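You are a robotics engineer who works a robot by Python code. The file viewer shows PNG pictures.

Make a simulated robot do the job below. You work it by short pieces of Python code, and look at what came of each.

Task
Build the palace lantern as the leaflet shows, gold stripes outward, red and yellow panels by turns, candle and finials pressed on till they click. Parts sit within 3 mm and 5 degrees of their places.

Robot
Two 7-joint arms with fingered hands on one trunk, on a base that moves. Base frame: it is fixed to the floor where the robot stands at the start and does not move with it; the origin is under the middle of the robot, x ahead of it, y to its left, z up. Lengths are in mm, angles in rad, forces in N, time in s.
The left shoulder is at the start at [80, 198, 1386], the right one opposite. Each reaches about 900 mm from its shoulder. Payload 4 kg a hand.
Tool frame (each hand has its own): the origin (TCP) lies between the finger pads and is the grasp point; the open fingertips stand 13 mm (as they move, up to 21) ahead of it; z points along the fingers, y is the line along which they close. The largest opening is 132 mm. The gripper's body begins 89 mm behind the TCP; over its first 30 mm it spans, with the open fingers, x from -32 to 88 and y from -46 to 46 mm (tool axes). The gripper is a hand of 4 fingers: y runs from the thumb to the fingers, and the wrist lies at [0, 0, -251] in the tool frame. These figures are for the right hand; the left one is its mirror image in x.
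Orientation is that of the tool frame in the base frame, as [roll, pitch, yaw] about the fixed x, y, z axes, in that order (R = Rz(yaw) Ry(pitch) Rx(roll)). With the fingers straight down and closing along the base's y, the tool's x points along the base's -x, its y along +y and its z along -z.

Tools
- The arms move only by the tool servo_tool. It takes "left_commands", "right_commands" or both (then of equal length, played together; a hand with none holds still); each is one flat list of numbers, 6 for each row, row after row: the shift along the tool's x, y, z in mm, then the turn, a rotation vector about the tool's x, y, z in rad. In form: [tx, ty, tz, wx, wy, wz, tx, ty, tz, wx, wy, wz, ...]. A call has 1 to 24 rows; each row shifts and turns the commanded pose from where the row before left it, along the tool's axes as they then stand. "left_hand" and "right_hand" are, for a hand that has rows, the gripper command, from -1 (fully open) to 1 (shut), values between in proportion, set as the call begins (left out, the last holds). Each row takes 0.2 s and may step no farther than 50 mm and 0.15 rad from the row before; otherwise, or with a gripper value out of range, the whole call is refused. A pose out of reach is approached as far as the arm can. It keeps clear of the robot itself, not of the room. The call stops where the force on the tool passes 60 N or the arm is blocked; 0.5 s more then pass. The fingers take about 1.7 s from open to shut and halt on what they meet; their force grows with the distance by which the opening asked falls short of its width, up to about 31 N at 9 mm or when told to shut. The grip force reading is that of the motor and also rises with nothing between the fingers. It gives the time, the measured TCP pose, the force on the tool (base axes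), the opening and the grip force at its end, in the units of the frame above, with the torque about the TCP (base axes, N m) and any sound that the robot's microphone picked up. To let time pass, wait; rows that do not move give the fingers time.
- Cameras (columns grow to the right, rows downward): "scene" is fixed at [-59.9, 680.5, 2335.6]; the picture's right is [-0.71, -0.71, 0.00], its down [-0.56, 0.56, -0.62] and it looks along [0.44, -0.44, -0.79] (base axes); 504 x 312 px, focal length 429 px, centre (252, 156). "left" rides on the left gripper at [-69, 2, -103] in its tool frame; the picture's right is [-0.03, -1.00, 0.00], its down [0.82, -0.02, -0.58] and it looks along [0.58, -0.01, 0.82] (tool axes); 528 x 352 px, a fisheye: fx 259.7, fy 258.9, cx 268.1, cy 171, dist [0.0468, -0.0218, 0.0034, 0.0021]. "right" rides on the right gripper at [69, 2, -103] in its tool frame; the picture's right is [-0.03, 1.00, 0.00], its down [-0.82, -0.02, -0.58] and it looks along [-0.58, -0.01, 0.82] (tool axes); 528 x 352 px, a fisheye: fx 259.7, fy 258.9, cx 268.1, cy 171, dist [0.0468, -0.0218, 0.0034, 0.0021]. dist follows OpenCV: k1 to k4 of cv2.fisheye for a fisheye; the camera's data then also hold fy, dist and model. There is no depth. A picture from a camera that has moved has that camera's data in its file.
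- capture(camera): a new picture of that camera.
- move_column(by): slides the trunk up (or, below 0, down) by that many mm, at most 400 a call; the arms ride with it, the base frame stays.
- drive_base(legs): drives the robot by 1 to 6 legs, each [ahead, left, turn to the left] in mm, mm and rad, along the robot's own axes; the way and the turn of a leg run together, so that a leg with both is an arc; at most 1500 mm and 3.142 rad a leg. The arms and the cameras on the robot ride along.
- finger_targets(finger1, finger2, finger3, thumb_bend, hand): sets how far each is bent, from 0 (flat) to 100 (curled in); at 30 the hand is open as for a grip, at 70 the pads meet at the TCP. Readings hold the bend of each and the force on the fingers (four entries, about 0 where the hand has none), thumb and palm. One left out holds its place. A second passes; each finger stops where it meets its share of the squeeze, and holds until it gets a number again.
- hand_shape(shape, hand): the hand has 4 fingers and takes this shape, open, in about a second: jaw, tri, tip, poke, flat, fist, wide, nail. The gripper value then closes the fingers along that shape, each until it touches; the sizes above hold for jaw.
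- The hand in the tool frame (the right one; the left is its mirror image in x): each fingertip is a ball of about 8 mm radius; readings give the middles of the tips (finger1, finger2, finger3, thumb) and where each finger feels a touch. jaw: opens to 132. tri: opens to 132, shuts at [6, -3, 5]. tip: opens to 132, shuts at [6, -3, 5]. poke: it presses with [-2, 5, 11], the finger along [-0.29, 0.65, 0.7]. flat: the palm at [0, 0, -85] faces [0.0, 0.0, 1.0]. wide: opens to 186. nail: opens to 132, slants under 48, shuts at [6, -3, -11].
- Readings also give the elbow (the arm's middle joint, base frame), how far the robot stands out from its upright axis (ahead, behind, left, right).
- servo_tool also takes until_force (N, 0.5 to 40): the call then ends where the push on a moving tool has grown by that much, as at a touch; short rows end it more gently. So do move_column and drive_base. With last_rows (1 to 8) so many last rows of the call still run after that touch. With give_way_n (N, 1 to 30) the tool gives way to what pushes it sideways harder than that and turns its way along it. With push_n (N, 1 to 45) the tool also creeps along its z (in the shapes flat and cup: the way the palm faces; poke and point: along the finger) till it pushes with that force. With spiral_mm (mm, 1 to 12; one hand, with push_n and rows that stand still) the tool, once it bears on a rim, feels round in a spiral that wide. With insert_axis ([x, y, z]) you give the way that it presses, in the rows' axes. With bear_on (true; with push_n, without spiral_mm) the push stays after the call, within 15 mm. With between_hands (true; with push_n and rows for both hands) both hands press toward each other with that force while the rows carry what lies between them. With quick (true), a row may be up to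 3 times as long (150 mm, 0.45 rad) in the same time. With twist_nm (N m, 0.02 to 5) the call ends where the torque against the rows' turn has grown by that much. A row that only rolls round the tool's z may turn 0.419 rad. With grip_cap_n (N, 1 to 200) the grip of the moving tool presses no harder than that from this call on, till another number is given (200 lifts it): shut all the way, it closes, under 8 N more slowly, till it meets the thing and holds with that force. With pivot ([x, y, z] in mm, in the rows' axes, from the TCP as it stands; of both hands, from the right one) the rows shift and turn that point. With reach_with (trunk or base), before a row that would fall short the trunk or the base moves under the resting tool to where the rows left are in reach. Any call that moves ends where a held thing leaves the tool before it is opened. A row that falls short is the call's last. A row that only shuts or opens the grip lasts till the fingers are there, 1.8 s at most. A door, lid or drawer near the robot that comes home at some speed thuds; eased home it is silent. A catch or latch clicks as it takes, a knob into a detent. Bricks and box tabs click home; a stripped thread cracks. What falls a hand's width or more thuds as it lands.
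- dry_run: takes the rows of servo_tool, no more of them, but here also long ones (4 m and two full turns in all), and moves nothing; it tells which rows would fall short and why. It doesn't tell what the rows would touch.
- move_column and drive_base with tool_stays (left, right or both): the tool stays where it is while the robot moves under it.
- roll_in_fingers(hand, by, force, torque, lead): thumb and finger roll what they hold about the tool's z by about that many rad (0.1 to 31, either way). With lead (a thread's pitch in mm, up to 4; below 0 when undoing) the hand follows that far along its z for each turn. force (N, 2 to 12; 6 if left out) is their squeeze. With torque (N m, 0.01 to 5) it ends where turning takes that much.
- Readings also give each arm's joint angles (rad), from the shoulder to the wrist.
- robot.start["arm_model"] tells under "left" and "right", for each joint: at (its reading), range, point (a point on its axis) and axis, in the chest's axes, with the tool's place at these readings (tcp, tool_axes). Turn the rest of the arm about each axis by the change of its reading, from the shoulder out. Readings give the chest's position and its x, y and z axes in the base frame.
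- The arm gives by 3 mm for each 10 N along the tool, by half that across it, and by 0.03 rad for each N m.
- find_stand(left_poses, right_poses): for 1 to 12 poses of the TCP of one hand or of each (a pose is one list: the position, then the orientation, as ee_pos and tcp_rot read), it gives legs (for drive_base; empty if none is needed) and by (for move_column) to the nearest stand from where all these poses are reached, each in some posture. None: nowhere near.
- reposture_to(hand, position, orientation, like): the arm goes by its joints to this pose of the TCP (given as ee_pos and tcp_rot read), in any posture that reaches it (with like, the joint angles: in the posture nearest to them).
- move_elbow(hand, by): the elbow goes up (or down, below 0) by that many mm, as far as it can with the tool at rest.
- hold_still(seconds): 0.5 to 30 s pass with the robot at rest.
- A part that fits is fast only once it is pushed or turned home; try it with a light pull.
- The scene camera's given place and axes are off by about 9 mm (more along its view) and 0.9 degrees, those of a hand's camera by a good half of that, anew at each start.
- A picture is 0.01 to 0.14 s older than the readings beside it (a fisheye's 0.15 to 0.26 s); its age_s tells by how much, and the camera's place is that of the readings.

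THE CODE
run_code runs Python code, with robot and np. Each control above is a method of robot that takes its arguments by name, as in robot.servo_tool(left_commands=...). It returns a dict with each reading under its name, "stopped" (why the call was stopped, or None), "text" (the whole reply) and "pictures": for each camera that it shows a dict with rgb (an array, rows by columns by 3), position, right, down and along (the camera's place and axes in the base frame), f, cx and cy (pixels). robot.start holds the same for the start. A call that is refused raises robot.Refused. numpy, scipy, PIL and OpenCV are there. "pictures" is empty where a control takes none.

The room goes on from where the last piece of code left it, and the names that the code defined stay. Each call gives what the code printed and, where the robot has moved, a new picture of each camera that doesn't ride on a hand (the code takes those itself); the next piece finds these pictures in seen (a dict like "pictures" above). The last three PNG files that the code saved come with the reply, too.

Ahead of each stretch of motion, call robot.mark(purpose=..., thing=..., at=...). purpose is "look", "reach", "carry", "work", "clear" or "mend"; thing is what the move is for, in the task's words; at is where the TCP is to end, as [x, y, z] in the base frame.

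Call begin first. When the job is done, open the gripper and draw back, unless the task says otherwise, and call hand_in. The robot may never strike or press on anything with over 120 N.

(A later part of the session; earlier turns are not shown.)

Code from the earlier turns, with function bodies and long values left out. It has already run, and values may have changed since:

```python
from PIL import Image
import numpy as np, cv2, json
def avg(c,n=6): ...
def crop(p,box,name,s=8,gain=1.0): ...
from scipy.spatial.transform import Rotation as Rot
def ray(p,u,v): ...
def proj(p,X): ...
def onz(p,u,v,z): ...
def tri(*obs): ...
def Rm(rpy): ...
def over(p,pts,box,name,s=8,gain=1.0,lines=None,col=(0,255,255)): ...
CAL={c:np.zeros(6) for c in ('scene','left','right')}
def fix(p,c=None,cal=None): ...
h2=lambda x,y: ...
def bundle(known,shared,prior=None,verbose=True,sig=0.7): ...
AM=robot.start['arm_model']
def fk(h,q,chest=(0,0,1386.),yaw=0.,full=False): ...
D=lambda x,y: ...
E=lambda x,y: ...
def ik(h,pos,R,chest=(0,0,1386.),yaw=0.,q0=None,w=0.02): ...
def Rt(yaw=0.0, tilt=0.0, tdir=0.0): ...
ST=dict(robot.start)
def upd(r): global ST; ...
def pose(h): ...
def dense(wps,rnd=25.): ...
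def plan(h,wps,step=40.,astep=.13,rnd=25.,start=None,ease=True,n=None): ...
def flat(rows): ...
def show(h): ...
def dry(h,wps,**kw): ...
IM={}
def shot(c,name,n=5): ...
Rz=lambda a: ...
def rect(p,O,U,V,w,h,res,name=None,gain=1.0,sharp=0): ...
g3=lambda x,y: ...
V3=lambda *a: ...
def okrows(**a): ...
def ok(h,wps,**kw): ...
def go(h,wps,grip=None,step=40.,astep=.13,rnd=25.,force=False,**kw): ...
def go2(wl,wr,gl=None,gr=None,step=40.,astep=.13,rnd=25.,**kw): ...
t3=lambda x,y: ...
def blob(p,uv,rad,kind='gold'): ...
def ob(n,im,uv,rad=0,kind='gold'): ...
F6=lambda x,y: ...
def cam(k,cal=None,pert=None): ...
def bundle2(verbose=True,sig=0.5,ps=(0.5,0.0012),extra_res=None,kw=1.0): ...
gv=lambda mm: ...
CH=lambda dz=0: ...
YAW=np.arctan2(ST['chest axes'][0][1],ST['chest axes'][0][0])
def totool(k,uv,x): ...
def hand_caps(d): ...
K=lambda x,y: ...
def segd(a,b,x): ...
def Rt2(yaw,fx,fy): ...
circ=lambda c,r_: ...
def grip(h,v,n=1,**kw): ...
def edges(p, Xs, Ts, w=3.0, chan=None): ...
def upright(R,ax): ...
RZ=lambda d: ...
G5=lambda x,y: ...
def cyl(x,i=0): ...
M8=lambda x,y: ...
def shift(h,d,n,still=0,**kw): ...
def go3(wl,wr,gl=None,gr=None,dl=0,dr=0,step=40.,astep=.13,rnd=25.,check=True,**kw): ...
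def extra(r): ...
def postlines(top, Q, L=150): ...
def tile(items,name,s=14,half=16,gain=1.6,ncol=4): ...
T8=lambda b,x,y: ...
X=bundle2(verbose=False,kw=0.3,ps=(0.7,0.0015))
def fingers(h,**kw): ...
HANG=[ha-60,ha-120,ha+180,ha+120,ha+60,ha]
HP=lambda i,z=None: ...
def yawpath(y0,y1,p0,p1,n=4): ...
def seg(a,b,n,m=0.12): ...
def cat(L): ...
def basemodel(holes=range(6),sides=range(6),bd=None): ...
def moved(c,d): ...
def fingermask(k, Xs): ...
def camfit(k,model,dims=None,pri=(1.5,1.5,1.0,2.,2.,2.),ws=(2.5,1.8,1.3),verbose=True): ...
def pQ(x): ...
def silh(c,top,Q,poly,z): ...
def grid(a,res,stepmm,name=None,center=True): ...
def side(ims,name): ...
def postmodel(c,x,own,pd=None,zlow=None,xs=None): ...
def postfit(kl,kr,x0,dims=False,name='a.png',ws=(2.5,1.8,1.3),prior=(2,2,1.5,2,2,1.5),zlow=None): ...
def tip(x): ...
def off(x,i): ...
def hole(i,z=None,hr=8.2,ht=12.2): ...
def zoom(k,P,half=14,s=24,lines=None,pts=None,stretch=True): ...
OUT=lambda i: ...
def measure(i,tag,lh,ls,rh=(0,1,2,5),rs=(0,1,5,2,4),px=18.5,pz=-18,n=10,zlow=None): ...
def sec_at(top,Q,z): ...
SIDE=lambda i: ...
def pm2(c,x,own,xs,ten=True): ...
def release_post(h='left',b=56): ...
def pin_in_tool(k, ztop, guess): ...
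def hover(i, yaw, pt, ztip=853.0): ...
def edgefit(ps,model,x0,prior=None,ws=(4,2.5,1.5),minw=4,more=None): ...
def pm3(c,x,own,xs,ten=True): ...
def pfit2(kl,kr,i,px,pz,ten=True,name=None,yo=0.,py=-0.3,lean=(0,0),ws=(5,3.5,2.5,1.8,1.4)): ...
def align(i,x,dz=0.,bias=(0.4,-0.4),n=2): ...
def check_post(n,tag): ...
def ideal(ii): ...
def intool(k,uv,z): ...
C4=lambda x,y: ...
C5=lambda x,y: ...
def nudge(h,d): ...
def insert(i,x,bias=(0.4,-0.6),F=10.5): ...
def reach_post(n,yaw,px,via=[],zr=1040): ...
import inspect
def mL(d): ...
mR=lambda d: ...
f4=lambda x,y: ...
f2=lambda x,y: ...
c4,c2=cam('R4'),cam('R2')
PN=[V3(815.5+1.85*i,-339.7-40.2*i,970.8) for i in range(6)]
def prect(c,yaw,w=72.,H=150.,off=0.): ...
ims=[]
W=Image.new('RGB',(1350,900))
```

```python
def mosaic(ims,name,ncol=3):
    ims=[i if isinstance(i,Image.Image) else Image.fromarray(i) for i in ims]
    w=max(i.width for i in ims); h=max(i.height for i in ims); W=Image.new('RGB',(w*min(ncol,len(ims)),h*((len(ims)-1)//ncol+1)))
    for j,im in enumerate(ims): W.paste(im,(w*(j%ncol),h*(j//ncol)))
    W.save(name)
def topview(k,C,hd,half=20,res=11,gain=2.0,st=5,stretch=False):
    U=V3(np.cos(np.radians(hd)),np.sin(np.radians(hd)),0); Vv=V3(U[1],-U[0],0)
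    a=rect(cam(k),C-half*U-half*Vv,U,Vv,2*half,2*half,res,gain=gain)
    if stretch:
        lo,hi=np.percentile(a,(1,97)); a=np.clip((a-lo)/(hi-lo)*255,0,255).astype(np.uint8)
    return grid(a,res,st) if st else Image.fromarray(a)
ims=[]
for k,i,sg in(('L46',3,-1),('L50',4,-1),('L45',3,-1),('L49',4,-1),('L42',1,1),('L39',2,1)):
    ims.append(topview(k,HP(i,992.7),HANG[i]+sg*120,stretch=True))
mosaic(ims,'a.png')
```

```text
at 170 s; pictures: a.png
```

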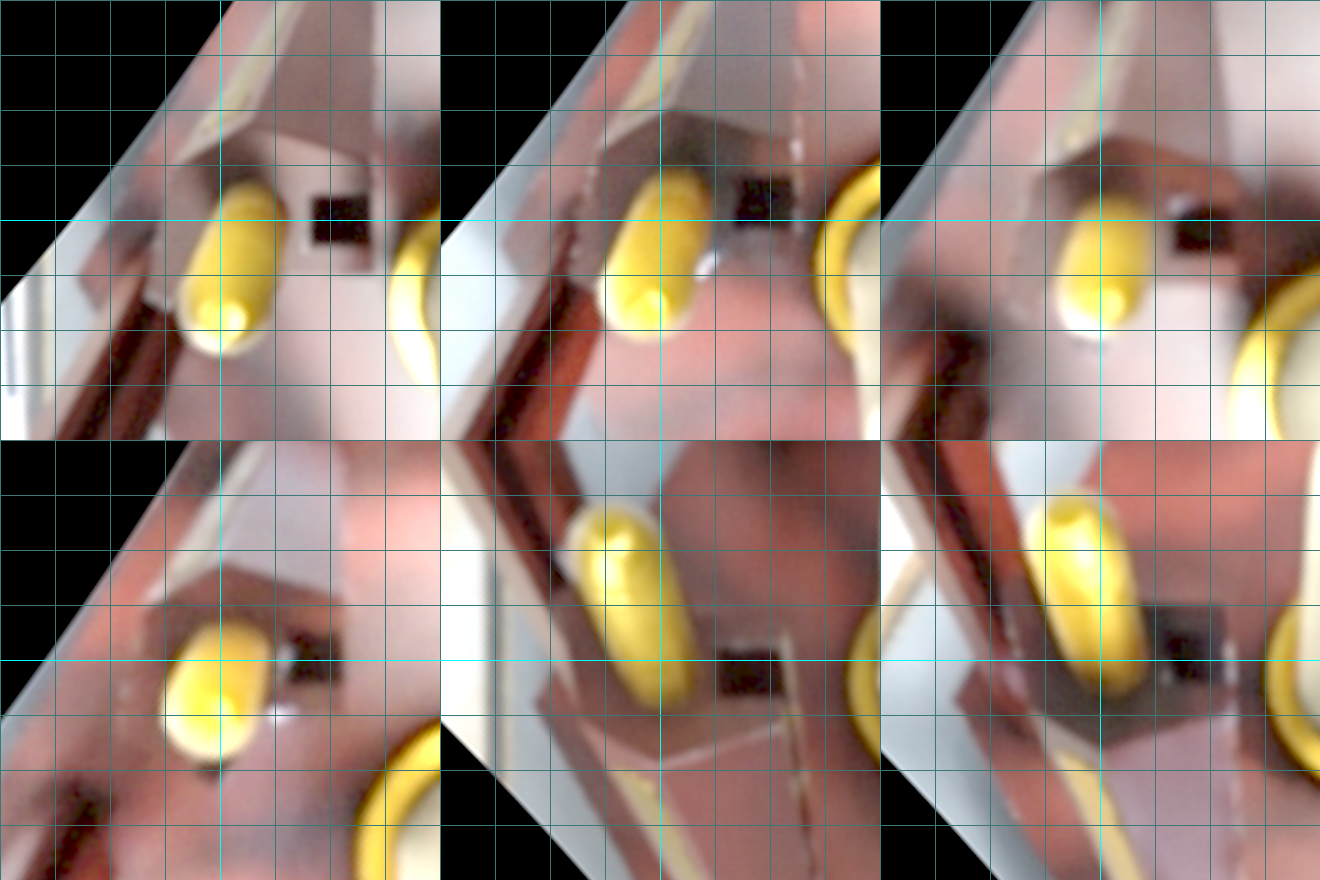

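```python
print(np.array(AM['right']['range']).T); print(YAW, ST['chest position'] if 'chest position' in ST else [k for k in ST])
SN=[HANG[i]-30 for i in range(6)]
def SM(i,z=840.7): return (HP(i,z)+HP((i+1)%6,z))/2
q=np.array(ST['right_joint angles'])
def chk(name,pos,R,dz=0,q0=q,h='right'):
    qq,e=ik(h,pos,R,CH(dz),YAW,q0); _,_,pts=fk(h,qq,CH(dz),YAW,True); rg=np.array(AM[h]['range'])
    print(name,np.round(pos),'err',round(e,1),'q',np.round(qq,2),'margin',round(float(np.minimum(qq-rg[:,0],rg[:,1]-qq).min()),2),'elbow',np.round(pts[3])); return qq
for dz in(0,-60):
    print('dz',dz)
    for i in(1,5): chk(f'p{i}',PN[i]+V3(0,0,-5),Rt(2.7),dz)
    for i,yw in((0,2.5),(1,122.5),(1,-57.5),(2,62.5),(3,2.5),(4,122.5),(4,-57.5),(5,62.5)):
        for z in(1160,986): chk(f's{i} {yw}',SM(i,z),Rt(yw),dz)
```

```text
[[-1.87 -1.15 -0.45  0.03 -2.86 -2.86 -3.  ]
 [ 1.87  2.16  1.66  2.57  2.86  2.86  3.  ]]
0.08099030465816086 [203.7, -63.3, 1414.0]
dz 0
p1 [ 817. -380.  966.] err 0.0 q [0.32 0.56 0.19 1.07 2.3  2.31 0.44] margin 0.56 elbow [ 522. -308. 1175.]
p5 [ 825. -541.  966.] err 0.0 q [0.58 0.92 0.12 0.52 2.54 1.89 0.42] margin 0.33 elbow [ 557. -395. 1258.]
s0 2.5 [ 606.  136. 1160.] err 0.0 q [-0.82  0.27  1.37  0.41  1.87  2.84  1.15] margin 0.02 elbow [ 428.  -89. 1301.]
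s0 2.5 [606. 136. 986.] err 0.0 q [-0.82  0.43  0.24  1.3   2.09  2.59  1.37] margin 0.27 elbow [ 423.  -96. 1152.]
s1 122.5 [ 541.  170. 1160.] err 0.0 q [-0.97  0.22  1.46  0.36  1.91  2.79 -0.75] margin 0.07 elbow [ 397.  -80. 1305.]
s1 122.5 [541. 170. 986.] err 0.0 q [-0.97  0.31  0.43  1.21  2.11  2.56 -0.55] margin 0.3 elbow [ 393.  -87. 1156.]
s1 -57.5 [ 541.  170. 1160.] err 0.0 q [-0.97  0.22  1.44  0.4   1.87  2.84  2.34] margin 0.02 elbow [ 398.  -79. 1301.]
s1 -57.5 [541. 170. 986.] err 0.0 q [-0.97  0.45  0.13  1.42  2.02  2.67  2.5 ] margin 0.19 elbow [ 395.  -84. 1143.]
s2 62.5 [ 538.  243. 1160.] err 0.0 q [-1.04  0.6   0.91  0.55  1.87  2.84  0.32] margin 0.02 elbow [ 413.  -15. 1301.]
s2 62.5 [538. 243. 986.] err 0.0 q [-1.04  0.64  0.19  1.01  2.29  2.32  0.74] margin 0.54 elbow [ 405.  -31. 1192.]
s3 2.5 [ 600.  283. 1160.] err 0.0 q [-0.98  1.12  0.11  0.75  2.05  2.64  1.49] margin 0.23 elbow [ 456.   27. 1320.]
s3 2.5 [600. 283. 986.] err 0.0 q [-0.98  1.11 -0.11  0.55  2.54  1.89  1.98] margin 0.32 elbow [ 450.   17. 1279.]
s4 122.5 [ 665.  249. 1160.] err 0.0 q [-0.86  1.13  0.19  0.6   2.16  2.5  -0.61] margin 0.36 elbow [ 489.    8. 1338.]
s4 122.5 [665. 249. 986.] err 0.1 q [-0.86  1.29 -0.21  0.33  2.63  1.69 -0.14] margin 0.23 elbow [ 490.   10. 1321.]
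s4 -57.5 [ 665.  249. 1160.] err 0.0 q [-0.86  1.22 -0.03  0.78  2.09  2.58  2.46] margin 0.28 elbow [ 490.   10. 1327.]
s4 -57.5 [665. 249. 986.] err 0.1 q [-0.86  1.27 -0.21  0.38  2.61  1.73  2.98] margin 0.02 elbow [ 489.    8. 1313.]
s5 62.5 [ 668.  175. 1160.] err 0.0 q [-0.78  0.7   0.76  0.59  1.9   2.81  0.09] margin 0.05 elbow [ 480.  -42. 1303.]
s5 62.5 [668. 175. 986.] err 0.0 q [-0.78  0.73  0.11  0.95  2.33  2.25  0.53] margin 0.53 elbow [ 468.  -56. 1204.]
dz -60
p1 [ 817. -380.  966.] err 0.0 q [0.32 0.54 0.35 1.08 2.09 2.58 0.23] margin 0.28 elbow [ 530. -310. 1133.]
p5 [ 825. -541.  966.] err 0.0 q [0.58 0.93 0.06 0.78 2.36 2.21 0.24] margin 0.51 elbow [ 556. -394. 1192.]
s0 2.5 [ 606.  136. 1160.] err 0.0 q [-0.82  0.43  1.55  0.08  1.87  2.84  1.15] margin 0.02 elbow [ 428.  -89. 1301.]
s0 2.5 [606. 136. 986.] err 0.0 q [-0.82  0.31  0.64  1.1   1.87  2.84  1.15] margin 0.02 elbow [ 428.  -89. 1127.]
s1 122.5 [ 541.  170. 1160.] err 0.0 q [-0.97  0.39  1.61  0.05  1.87  2.84 -0.79] margin 0.02 elbow [ 398.  -79. 1301.]
s1 122.5 [541. 170. 986.] err 0.0 q [-0.97  0.22  0.8   1.01  1.94  2.76 -0.72] margin 0.1 elbow [ 397.  -81. 1134.]
s1 -57.5 [ 541.  170. 1160.] err 0.0 q [-0.97  0.39  1.61  0.06  1.87  2.84  2.34] margin 0.02 elbow [ 398.  -79. 1301.]
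s1 -57.5 [541. 170. 986.] err 0.0 q [-0.97  0.25  0.72  1.08  1.87  2.84  2.35] margin 0.02 elbow [ 398.  -79. 1127.]
s2 62.5 [ 538.  243. 1160.] err 0.0 q [-1.04  0.71  1.09  0.25  1.87  2.84  0.32] margin 0.02 elbow [ 413.  -15. 1301.]
s2 62.5 [538. 243. 986.] err 0.0 q [-1.04  0.64  0.31  1.03  2.07  2.61  0.53] margin 0.26 elbow [ 409.  -22. 1150.]
s3 2.5 [ 600.  283. 1160.] err 0.0 q [-0.98  1.19  0.25  0.6   1.91  2.79  1.36] margin 0.07 elbow [ 458.   31. 1305.]
s3 2.5 [600. 283. 986.] err 0.0 q [-0.98  1.06 -0.03  0.73  2.37  2.19  1.81] margin 0.42 elbow [ 449.   16. 1216.]
s4 122.5 [ 665.  249. 1160.] err 0.0 q [-0.86  1.23  0.29  0.46  2.08  2.6  -0.7 ] margin 0.26 elbow [ 491.   11. 1324.]
s4 122.5 [665. 249. 986.] err 0.0 q [-0.86  1.1  -0.01  0.62  2.42  2.11 -0.35] margin 0.44 elbow [ 484.    1. 1232.]
s4 -57.5 [ 665.  249. 1160.] err 0.0 q [-0.86  1.28  0.1   0.65  1.96  2.74  2.33] margin 0.12 elbow [ 494.   15. 1309.]
s4 -57.5 [665. 249. 986.] err 0.0 q [-0.86  1.13 -0.09  0.67  2.41  2.12  2.78] margin 0.22 elbow [ 484.    1. 1229.]
s5 62.5 [ 668.  175. 1160.] err 0.0 q [-0.78  0.8   0.94  0.32  1.87  2.84  0.06] margin 0.02 elbow [ 481.  -42. 1301.]
s5 62.5 [668. 175. 986.] err 0.0 q [-0.78  0.74  0.2   1.01  2.13  2.53  0.33] margin 0.33 elbow [ 474.  -50. 1159.]
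at 170 s; pictures: none, as the robot has not moved
```

```python
release_post()
t,R=pose('left'); tr,Rr=pose('right')
OBS=(V3(603,388,1035),Rt(90,25,-90))
wl=[(V3(t[0],t[1],1052),R),(V3(640,330,1052),Rt(91,12,-90)),OBS]
wr=[(V3(620,-120,975),Rt(70,14,92)),(V3(700,-390,1025),Rt(12)),(PN[2]+V3(0,0,34),Rt(2.7))]
print(ok('left',wl,step=34),ok('right',wr,step=40))
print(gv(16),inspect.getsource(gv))
```

```text
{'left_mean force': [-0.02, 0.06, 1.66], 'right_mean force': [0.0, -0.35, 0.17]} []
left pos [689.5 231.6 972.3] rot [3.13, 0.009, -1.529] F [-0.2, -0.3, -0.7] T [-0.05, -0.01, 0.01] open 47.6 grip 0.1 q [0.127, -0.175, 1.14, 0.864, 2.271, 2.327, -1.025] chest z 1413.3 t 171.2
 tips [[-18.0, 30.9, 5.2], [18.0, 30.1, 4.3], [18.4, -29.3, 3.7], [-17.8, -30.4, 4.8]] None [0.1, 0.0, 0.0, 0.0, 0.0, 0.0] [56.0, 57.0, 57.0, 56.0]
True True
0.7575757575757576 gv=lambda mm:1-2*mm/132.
at 171 s; pictures: scene
```

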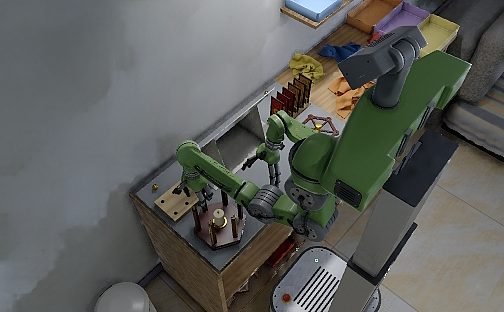

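```python
robot.mark(purpose='reach',thing='red panel',at=[float(v) for v in PN[2]+V3(0,0,-5)])
go3(wl,wr,gl=-1,gr=gv(16),step=38)
shot('left','L51',6); shot('right','R51',6)
over(cam('L51'),None,(100,20,430,330),'a.png',3,1.5,ideal(range(6)))
over(cam('R51'),None,(100,20,430,330),'b.png',3,1.5,[prect(PN[i],2.7) for i in range(6)]+[[X['cardTR'],V3(954,-302,810)]])
```

```text
left pos [ 602.4  389.8 1035.3] rot [-3.137, -0.439, -1.571] F [0.4, 0.3, -0.6] T [0.0, -0.04, -0.03] open 132.1 grip 0.0 q [0.74, 0.044, 1.375, 0.295, 2.314, 2.714, -1.881] chest z 1412.9 t 174.9
 err [-0.6  1.8  0.3] [-0.15 -0.24  0.1 ]
right pos [ 818.7 -418.4 1005.2] rot [3.14, -0.006, -3.092] F [0.2, 0.0, 0.6] T [-0.05, 0.0, 0.02] open 15.6 grip 0.3 q [0.393, 0.602, 0.248, 1.061, 2.183, 2.47, 0.25] chest z 1412.9 t 174.9
 err [-0.5  1.7  0.4] [0.07 0.35 0.14]
at 175 s; pictures: scene, a.png, b.png
```

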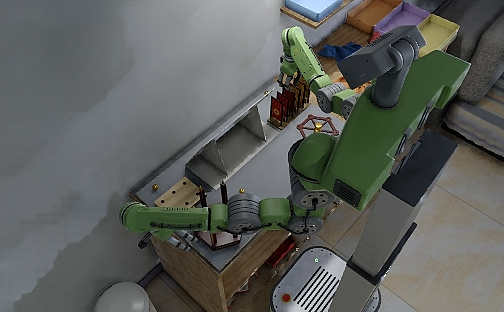

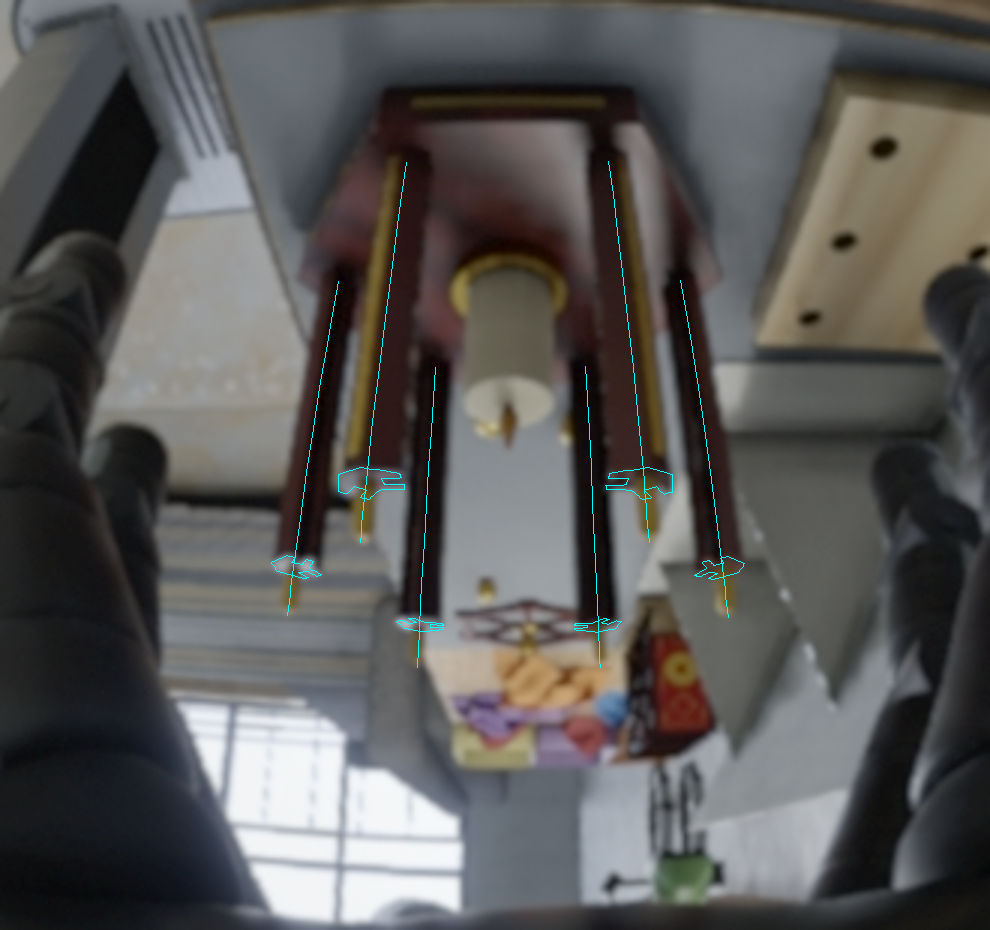

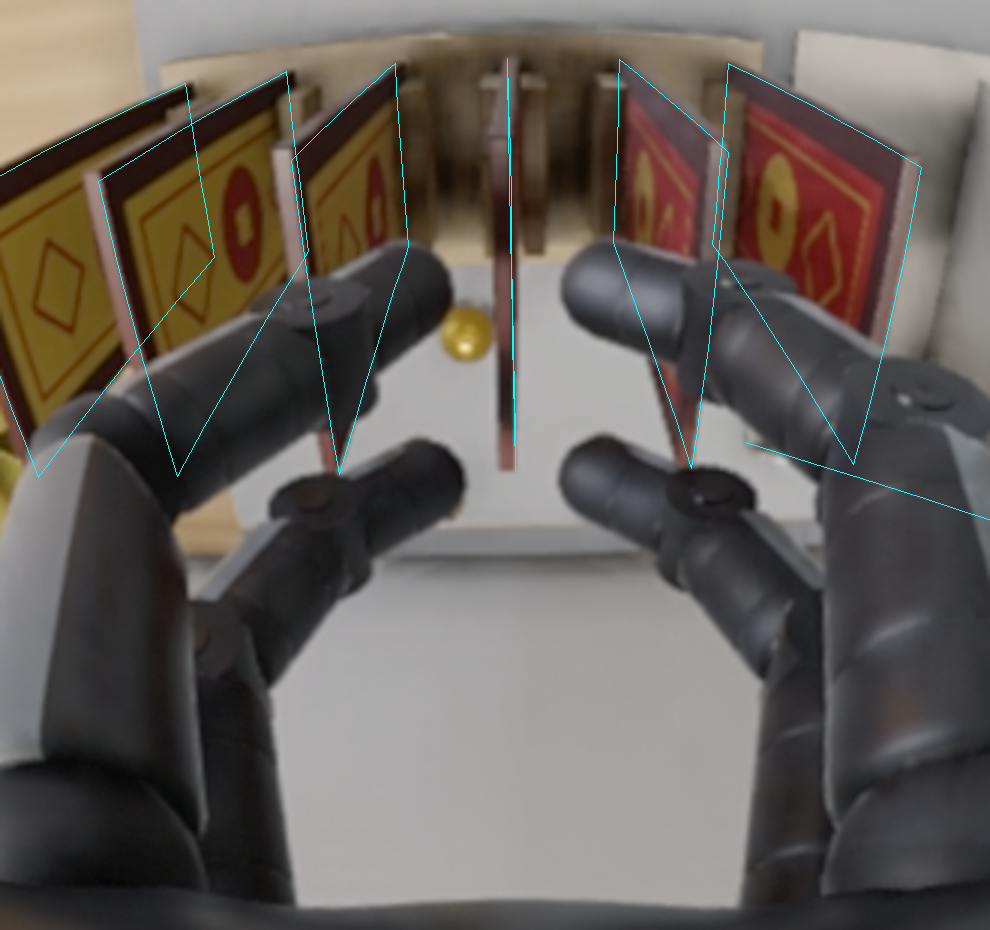

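```python
print(CAL)
def mount(k):
    p=IM[k]; h=p['cam']; s_=p['st']; R=Rm(s_[h+'_tcp_rot']); t=np.array(s_[h+'_ee_pos'])
    return R.T@(np.array(p['position'])-t), R.T@np.array([p['right'],p['down'],p['along']]).T
for h,c in(('left','L'),('right','R')):
    M=[mount(k) for k in IM if k[0]==c and 'st' in IM[k] and IM[k]['st'] and h+'_tcp_rot' in IM[k]['st']]
    P=np.array([m[0] for m in M]); print(h,np.median(P,0),P.std(0)); print(np.median([m[1] for m in M],0).round(4).tolist())
```

```text
{'scene': array([-0.43,  1.31,  5.31, -0.02, -0.01,  0.  ]), 'left': array([-4.09,  6.45,  1.22,  0.01,  0.  , -0.  ]), 'right': array([-1.57,  2.99, -1.37, -0.  ,  0.  , -0.  ])}
left [ -68.92    2.21 -102.87] [0.86 1.   0.81]
[[-0.0255, 0.8163, 0.5771], [-0.9997, -0.021, -0.0149], [0.0001, -0.5773, 0.8165]]
right [  68.35    2.05 -103.69] [1.01 0.8  0.74]
[[-0.0251, -0.816, -0.5775], [0.9997, -0.0205, -0.0145], [0.0002, -0.5777, 0.8162]]
at 175 s; pictures: none, as the robot has not moved
```

```python
MNT={}
for h,c,sx in(('left','L',-1),('right','R',1)):
    M=[mount(k) for k in IM if k[0]==c and IM[k].get('st') and h+'_tcp_rot' in IM[k]['st']]
    A=np.median([m[1] for m in M],0); u,_,vt=np.linalg.svd(A); MNT[h]=(V3(69*sx,2,-103),u@vt)
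def tcam(k):
    p=dict(IM[k]); P,A=MNT[p['cam']]; p['position']=P; p['right'],p['down'],p['along']=A.T; return fix(p)
def tpose(k):
    a,b=cam(k),tcam(k); ax=lambda c:np.array([c['right'],c['down'],c['along']]).T
    R=ax(a)@ax(b).T; return a['position']-R@b['position'],R
print(tcam('R51')['position'],tcam('L51')['position'],tpose('R51')[0])
f3=lambda x,y:(100+x/3-.5,20+y/3-.5)
c=cam('R51')
for n,a,b in(('p2',(499,136),(508,470)),('p3',(283,150),(333,475)),('p1',(719,146),(684,468)),('p0',(910,160),None),('p4',(93,172),None)):
    A=onz(c,*f3(*a),970.8); print(n,A,'' if b is None else (onz(c,*f3(*b),970.8),np.linalg.norm(onz(c,*f3(*b),970.8)-A)))
t,R=tpose('R51')
U=RZ(2.7)[:,0]
ims=[topview('R51',V3(819,-420,970.8)+RZ(2.7)@V3(u,v,0),2.7,half=15,res=15,gain=1.5,st=5) for v in(0,-40,40) for u in(-36,36)]
mosaic(ims,'a.png',2)
crop(IM['R51'],(245,25,295,185),'b.png',8,1.6)
```

```text
[  67.39    0.39 -105.85] [ -62.93    5.94 -105.73] [ 818.05 -420.39 1005.69]
p2 [ 780.8  -423.83  970.8 ] (array([ 854.81, -420.13,  970.8 ]), np.float64(74.10673985105862))
p3 [ 783.1  -463.43  970.8 ] (array([ 857.33, -460.13,  970.8 ]), np.float64(74.30139504077829))
p1 [ 780.33 -383.63  970.8 ] (array([ 853.28, -380.06,  970.8 ]), np.float64(73.02747881337608))
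p0 [ 778.49 -344.3   970.8 ] 
p4 [ 784.93 -503.19  970.8 ]
at 175 s; pictures: a.png, b.png
```

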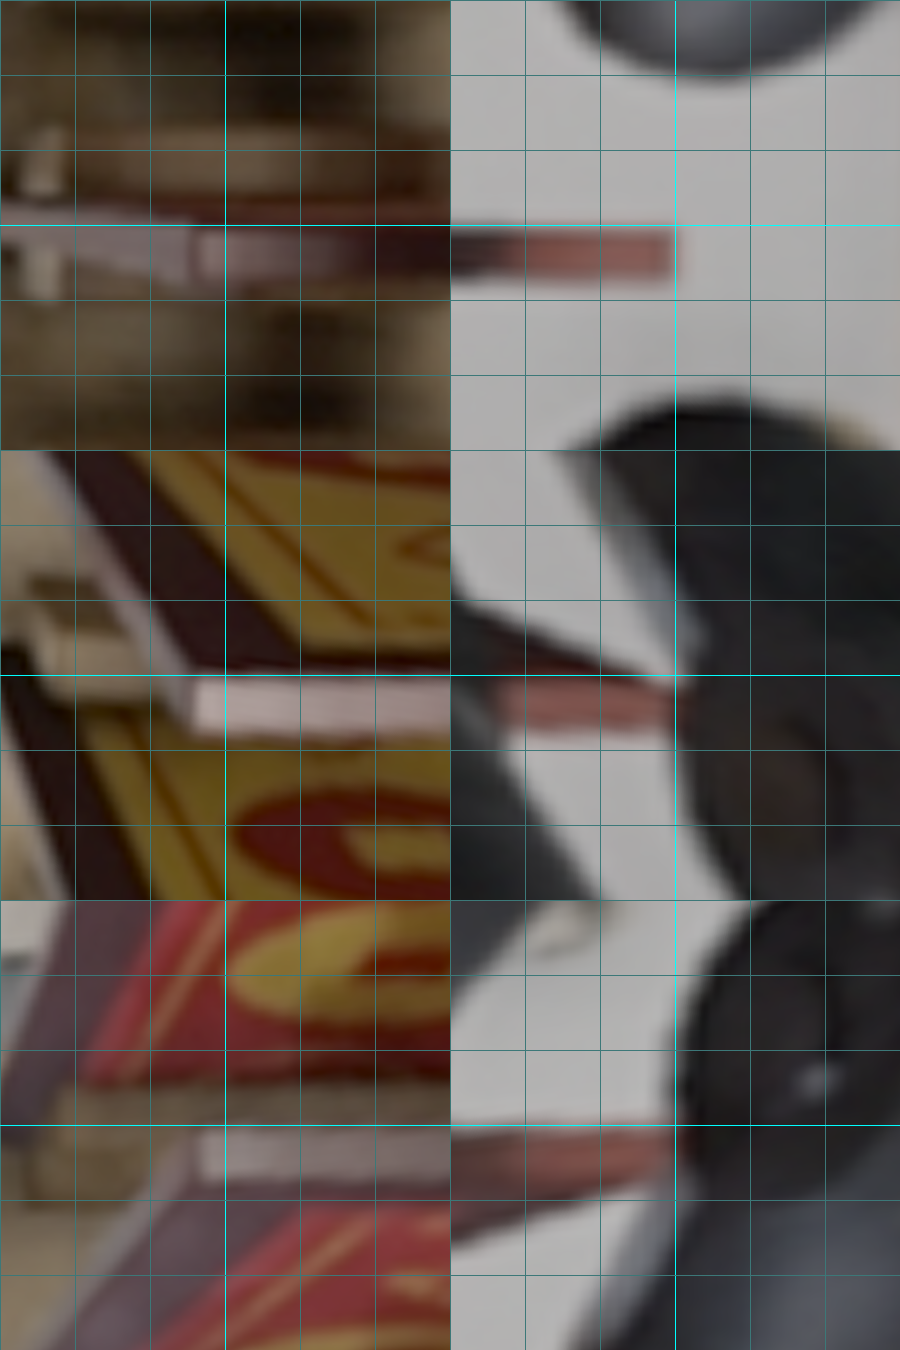

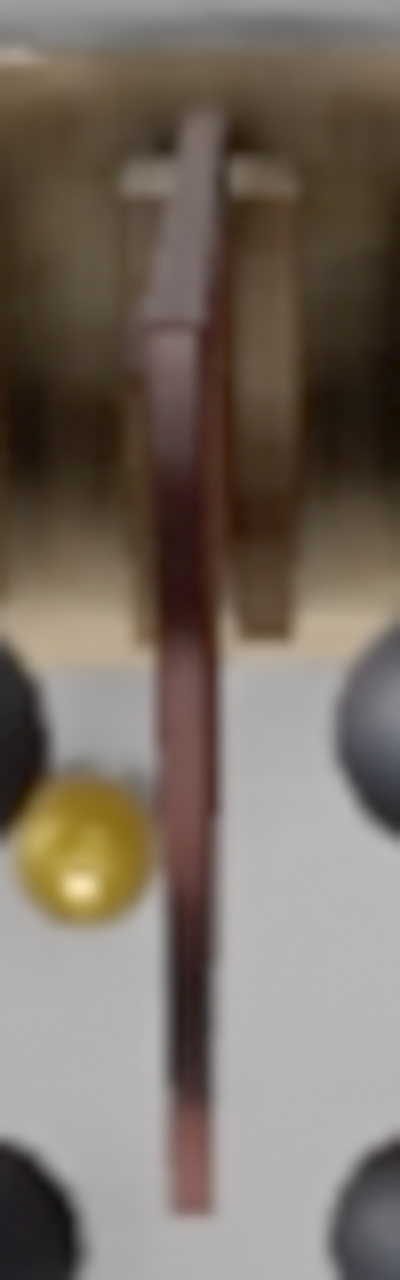

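```python
def tview(k,C,U,Vv,half=16,res=14,gain=1.3,st=4):
    a=rect(tcam(k),C-half*U-half*Vv,U,Vv,2*half,2*half,res,gain=gain); return grid(a,res,st) if st else Image.fromarray(a)
ims=[]
for k,z,sg in(('L37',-16,1),('L41',-16,1),('L38',-16,1),('L32',-16,1),('L49',-14,-1),('L45',-14,-1)):
    # near groove direction in the tool frame
    U=V3(-np.cos(np.radians(30)),-sg*0.5,0); Vv=np.cross(V3(0,0,1),U)
    ims.append(tview(k,V3(18,0,z),U,Vv))
mosaic(ims,'a.png')
```

```text
at 175 s; pictures: a.png
```

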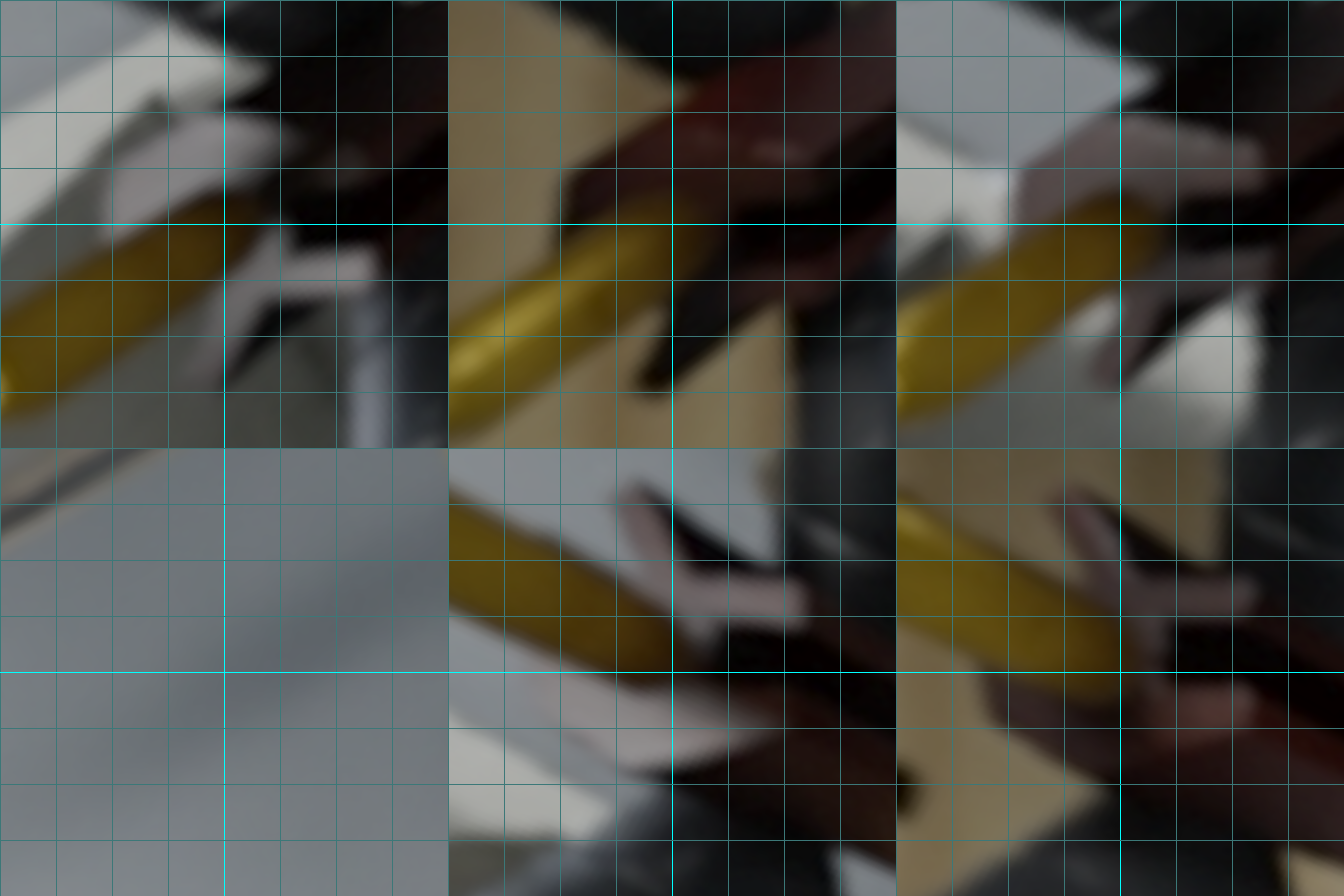

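```python
PN=[V3(815.0+1.85*i,-342.2-40.*i,970.8) for i in range(6)]
Q=RZ(2.7)
def face(k,C,res=5,gain=1.8,st=10,w=100,z0=10,H=170):
    return grid(rect(cam(k),C-Q[:,0]*w/2+V3(0,0,z0),Q[:,0],V3(0,0,-1),w,H,res,gain=gain),res,st)
ims=[face('R51',PN[0]-2*Q[:,1],4.4),face('R51',PN[4]+2*Q[:,1],4.4),face('R7b',PN[1]+V3(0,2.5,0),4.4)]
mosaic(ims,'a.png')
crop(IM['R51'],(130,25,240,90),'b.png',10,1.8)
crop(IM['R51'],(295,25,405,90),'c.png',10,1.8)
```

```text
at 175 s; pictures: a.png, b.png, c.png
```

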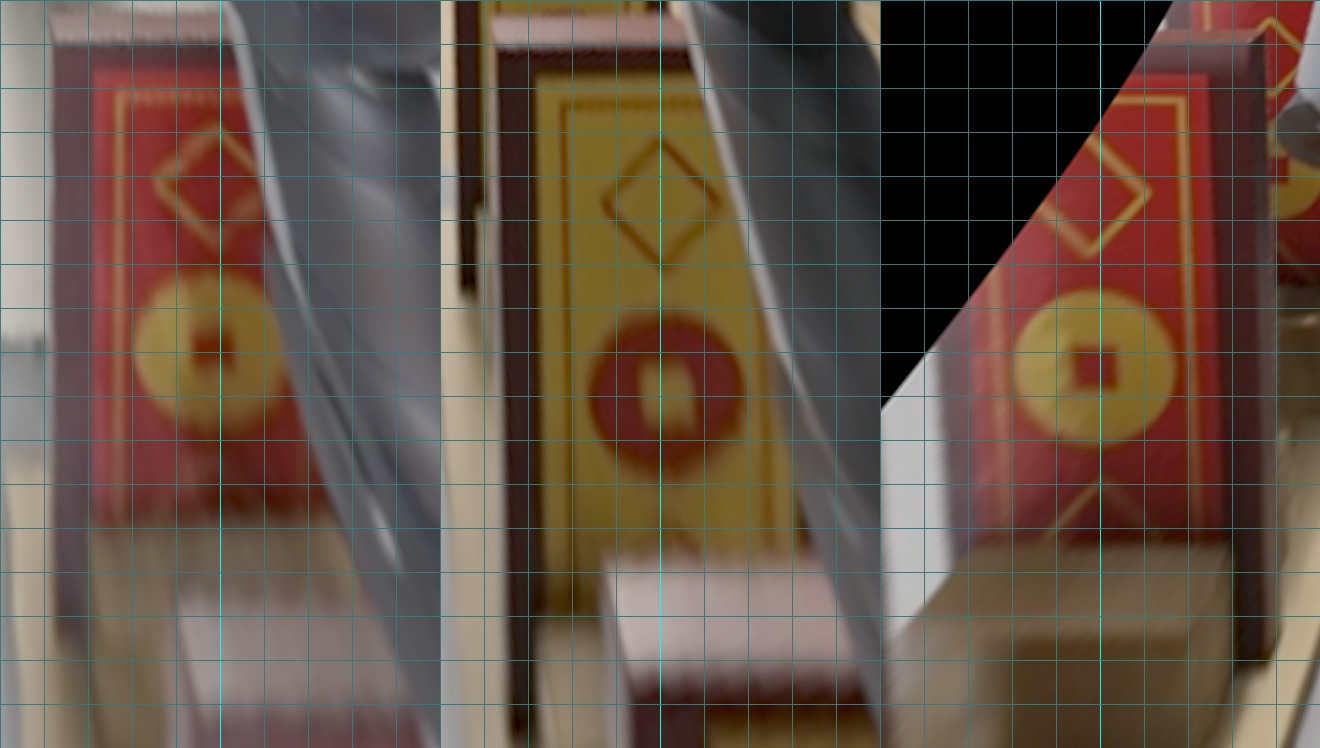

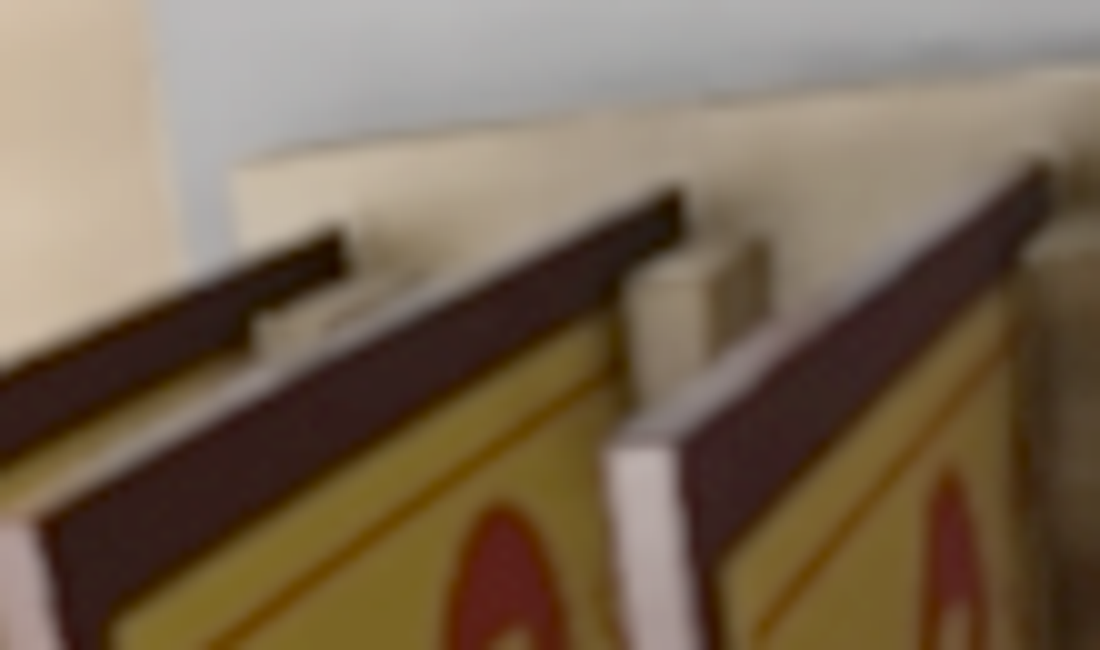

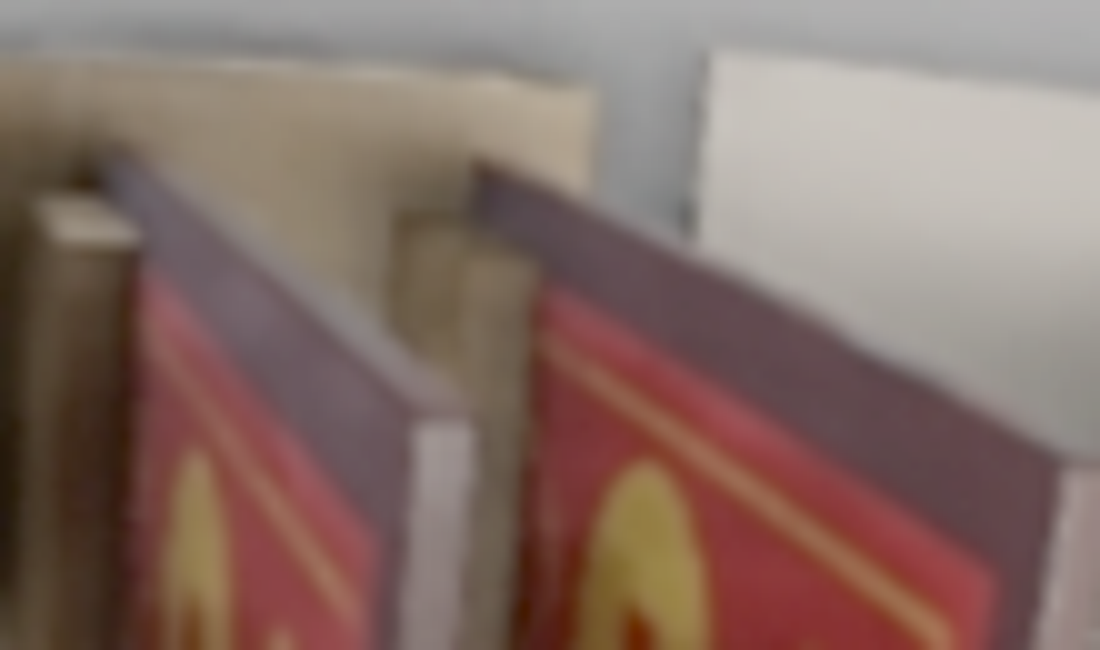

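```python
def onzt(k,uv,z):
    o,d=ray(tcam(k),*uv); return o+d*(z-o[2])/d[2]
print(onzt('R51',f3(507,290),5),onzt('R51',f3(512,480),5),ST['right_fingertips'])
t,R=tpose('R51'); C=V3(817.8,-422.0,970.8); d=R.T@(C+V3(0,0,-6)-t); print(d)
rows=[list(d*V3(.6,.6,.2))+[0,0,0],list(d*V3(.4,.4,.35))+[0,0,0],list(d*V3(0,0,.3))+[0,0,0],list(d*V3(0,0,.15))+[0,0,0]]
r=upd(robot.servo_tool(right_commands=flat(rows))); extra(r); show('right'); print(ST['right_finger forces'])
shot('right','R52',4)
crop(IM['R52'],(150,20,390,260),'a.png',4,1.5)
```

```text
[19.62 -0.64  5.  ] [-17.08  -0.58   5.  ] [[17.6, 16.2, 5.5], [-17.8, 15.6, 5.5], [-17.8, -15.7, 5.1], [19.3, -15.9, 5.8]]
[ 0.15 -1.7  40.89]
right pos [ 818.9 -421.1  963.3] rot [3.139, 0.0, -3.091] F [0.1, 0.8, -0.3] T [0.0, 0.02, 0.01] open 15.5 grip 0.1 q [0.396, 0.616, 0.145, 1.047, 2.321, 2.272, 0.382] chest z 1412.9 t 176.2
[0.1, 0.0, 0.5, 0.0, 0.0, 0.0]
at 176 s; pictures: scene, a.png
```

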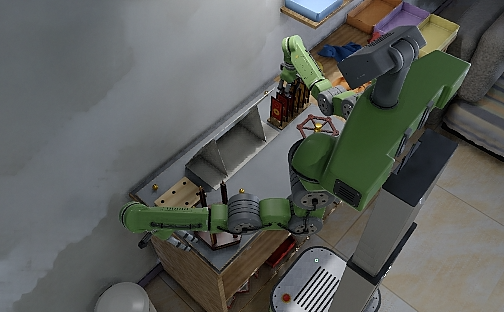

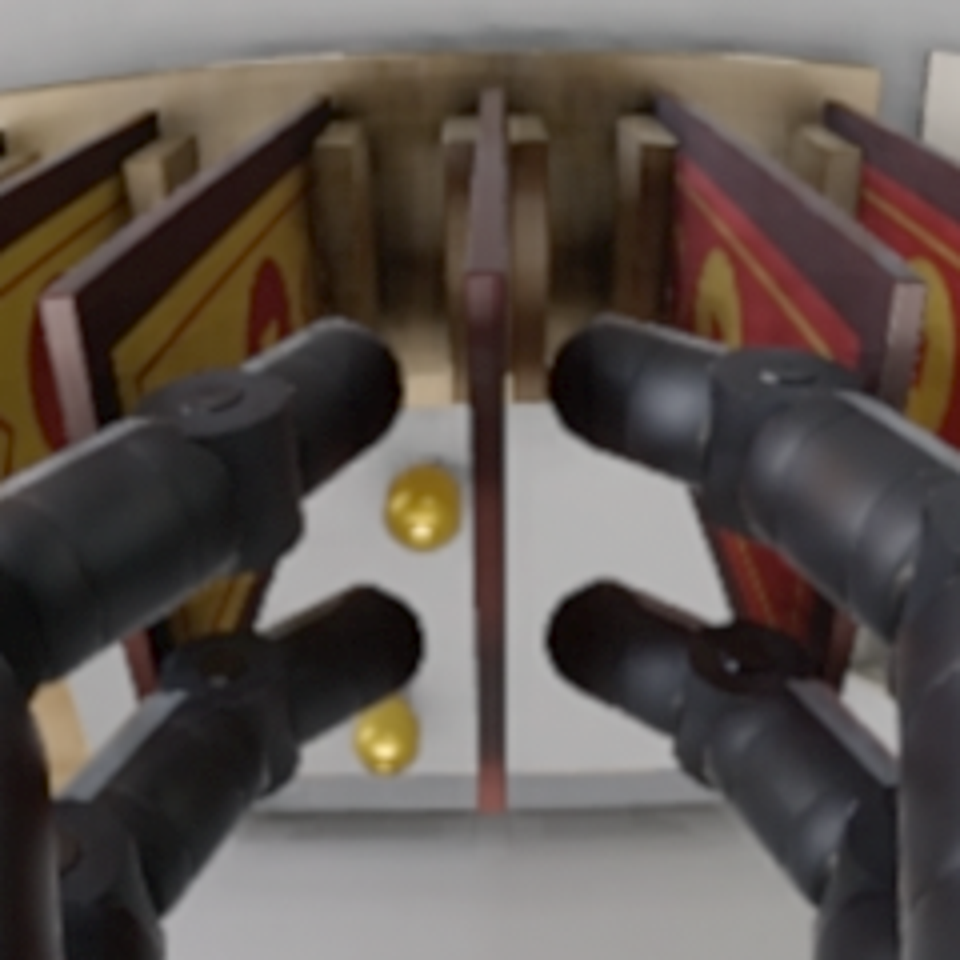

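```python
r=grip('right',1.0,n=1,grip_cap_n=200)
shot('right','R53',5)
crop(IM['R53'],(150,20,390,260),'a.png',4,1.5)
```

```text
{'left_mean force': [0.09, 0.19, 0.32], 'right_mean force': [-0.34, 0.06, 0.48]} []
right pos [ 819.6 -422.4  962.9] rot [3.137, 0.0, -3.091] F [-0.1, -0.4, 0.4] T [0.01, 0.04, 0.0] open 0.0 grip 30.8 q [0.396, 0.62, 0.143, 1.044, 2.325, 2.269, 0.384] chest z 1412.9 t 177.3
 tips [[18.2, 7.3, 5.4], [-17.7, 6.8, 4.7], [-18.3, -7.0, 5.1], [19.2, -6.1, 4.4]] [16.1, 14.8, 13.6, 0.0, 17.1, 0.1] {'right_touch': [[19.1, 3.0, 6.5], [-17.8, 1.6, 4.7], [-19.9, -2.2, 4.9], [19.3, -1.3, 4.6]]}
at 177 s; pictures: scene, a.png
```

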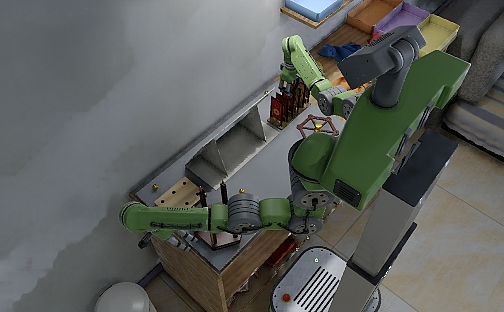

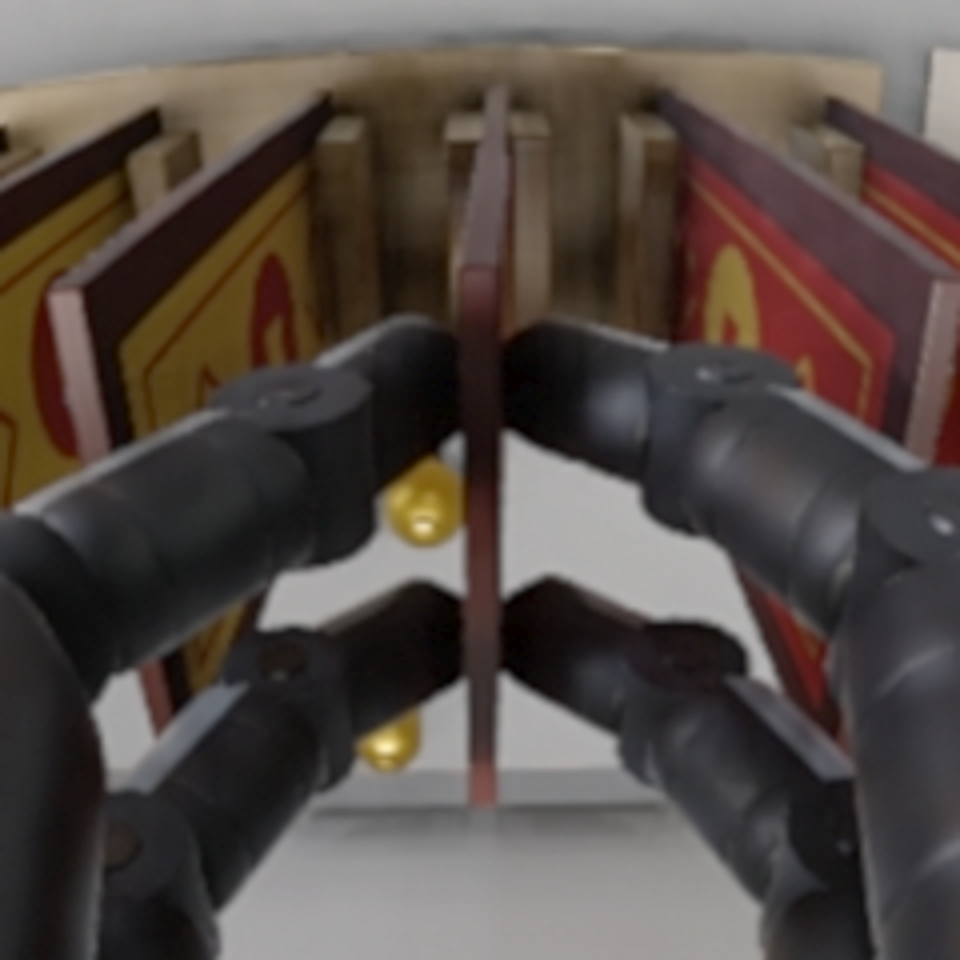

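```python
def dry(h,wps):
    t,R=pose(h); rows=[]
    for p,Q in wps:
        rows.append(list(R.T@(p-t))+list(Rot.from_matrix(R.T@Q).as_rotvec())); t,R=p,Q
    return robot.dry_run(**{h+'_commands':flat(rows)})['text'].split('\n')[0]
t,R=pose('right')
for i,yw in((5,62.5),(1,122.5),(1,-57.5),(3,2.5),(0,2.5),(2,62.5),(4,122.5),(4,-57.5)):
    w=[(t+V3(0,0,50),R),(V3(700,-400,1100),R),(V3(660,-100,1165),Rt(2.7+(yw-2.7)*.5)),(SM(i,1165),Rt(yw)),(SM(i,1080),Rt(yw)),(SM(i,982),Rt(yw))]
    print(i,yw,dry('right',w))
```

```text
5 62.5 right hand would fall short: row 3, 4 (row 3: joint 3, 6 at its end (1 is at the shoulder); short by 249.0 mm and 0.419 rad; another posture of the arm reaches the last pose; with reach_with the robot looks for a place from which the rows are in reach)
1 122.5 right hand would fall short: row 3, 4, 5 (row 3: joint 3, 6 at its end (1 is at the shoulder); short by 249.0 mm and 0.838 rad; another posture of the arm reaches the last pose; with reach_with the robot looks for a place from which the rows are in reach)
1 -57.5 right hand would fall short: row 3, 4, 5 (row 3: joint 3, 6 at its end (1 is at the shoulder); short by 249.0 mm and 0.436 rad; another posture of the arm reaches the last pose; with reach_with the robot looks for a place from which the rows are in reach)
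3 2.5 right hand would fall short: row 3, 4, 5 (row 3: joint 3, 6 at its end (1 is at the shoulder); short by 249.0 mm and 0.0 rad; another posture of the arm reaches the last pose; with reach_with the robot looks for a place from which the rows are in reach)
0 2.5 right hand would fall short: row 3, 4, 5 (row 3: joint 3, 6 at its end (1 is at the shoulder); short by 249.0 mm and 0.0 rad; another posture of the arm reaches the last pose; with reach_with the robot looks for a place from which the rows are in reach)
2 62.5 right hand would fall short: row 3, 4, 5 (row 3: joint 3, 6 at its end (1 is at the shoulder); short by 249.0 mm and 0.419 rad; another posture of the arm reaches the last pose; with reach_with the robot looks for a place from which the rows are in reach)
4 122.5 right hand would fall short: row 3, 4 (row 3: joint 3, 6 at its end (1 is at the shoulder); short by 249.0 mm and 0.838 rad; the last pose is in reach with the trunk moved by -50.0 mm; with reach_with the robot looks for a place from which the rows are in reach)
4 -57.5 right hand would fall short: row 3, 4 (row 3: joint 3, 6 at its end (1 is at the shoulder); short by 249.0 mm and 0.436 rad; the last pose is in reach with the trunk moved by -50.0 mm; with reach_with the robot looks for a place from which the rows are in reach)
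at 177 s; pictures: scene
```

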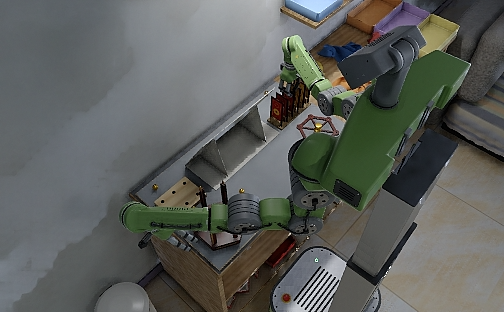

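```python
for d in(380,420,450,470,490,510,550):
    best=None; q0=np.array(ST['right_joint angles'])
    for z in range(960,1260,10):
        q0,e=ik('right',V3(303+d*np.cos(.5),-256+d*np.sin(.5),z),Rt(30),CH(),YAW,q0)
        if e<1: best=z
    print(d,best)
for i,yw in((5,62.5),(1,122.5),(1,-57.5),(3,2.5),(0,2.5),(2,62.5),(4,122.5),(4,-57.5)):
    w=[(t+V3(0,0,50),R),(V3(715,-400,1030),R),(V3(700,-150,1030),Rt(2.7+(yw-2.7)*.3)),(V3(700,0,1090),Rt(2.7+(yw-2.7)*.6)),(V3(690,75,1162),Rt(2.7+(yw-2.7)*.8)),(SM(i,1162),Rt(yw)),(SM(i,1080),Rt(yw)),(SM(i,982),Rt(yw))]
    print(i,yw,dry('right',w))
```

```text
380 1090
420 1110
450 1150
470 1180
490 1220
510 1230
550 1250
5 62.5 every row is in reach
1 122.5 every row is in reach
1 -57.5 every row is in reach
3 2.5 every row is in reach
0 2.5 every row is in reach
2 62.5 every row is in reach
4 122.5 every row is in reach
4 -57.5 every row is in reach
at 177 s; pictures: scene
```

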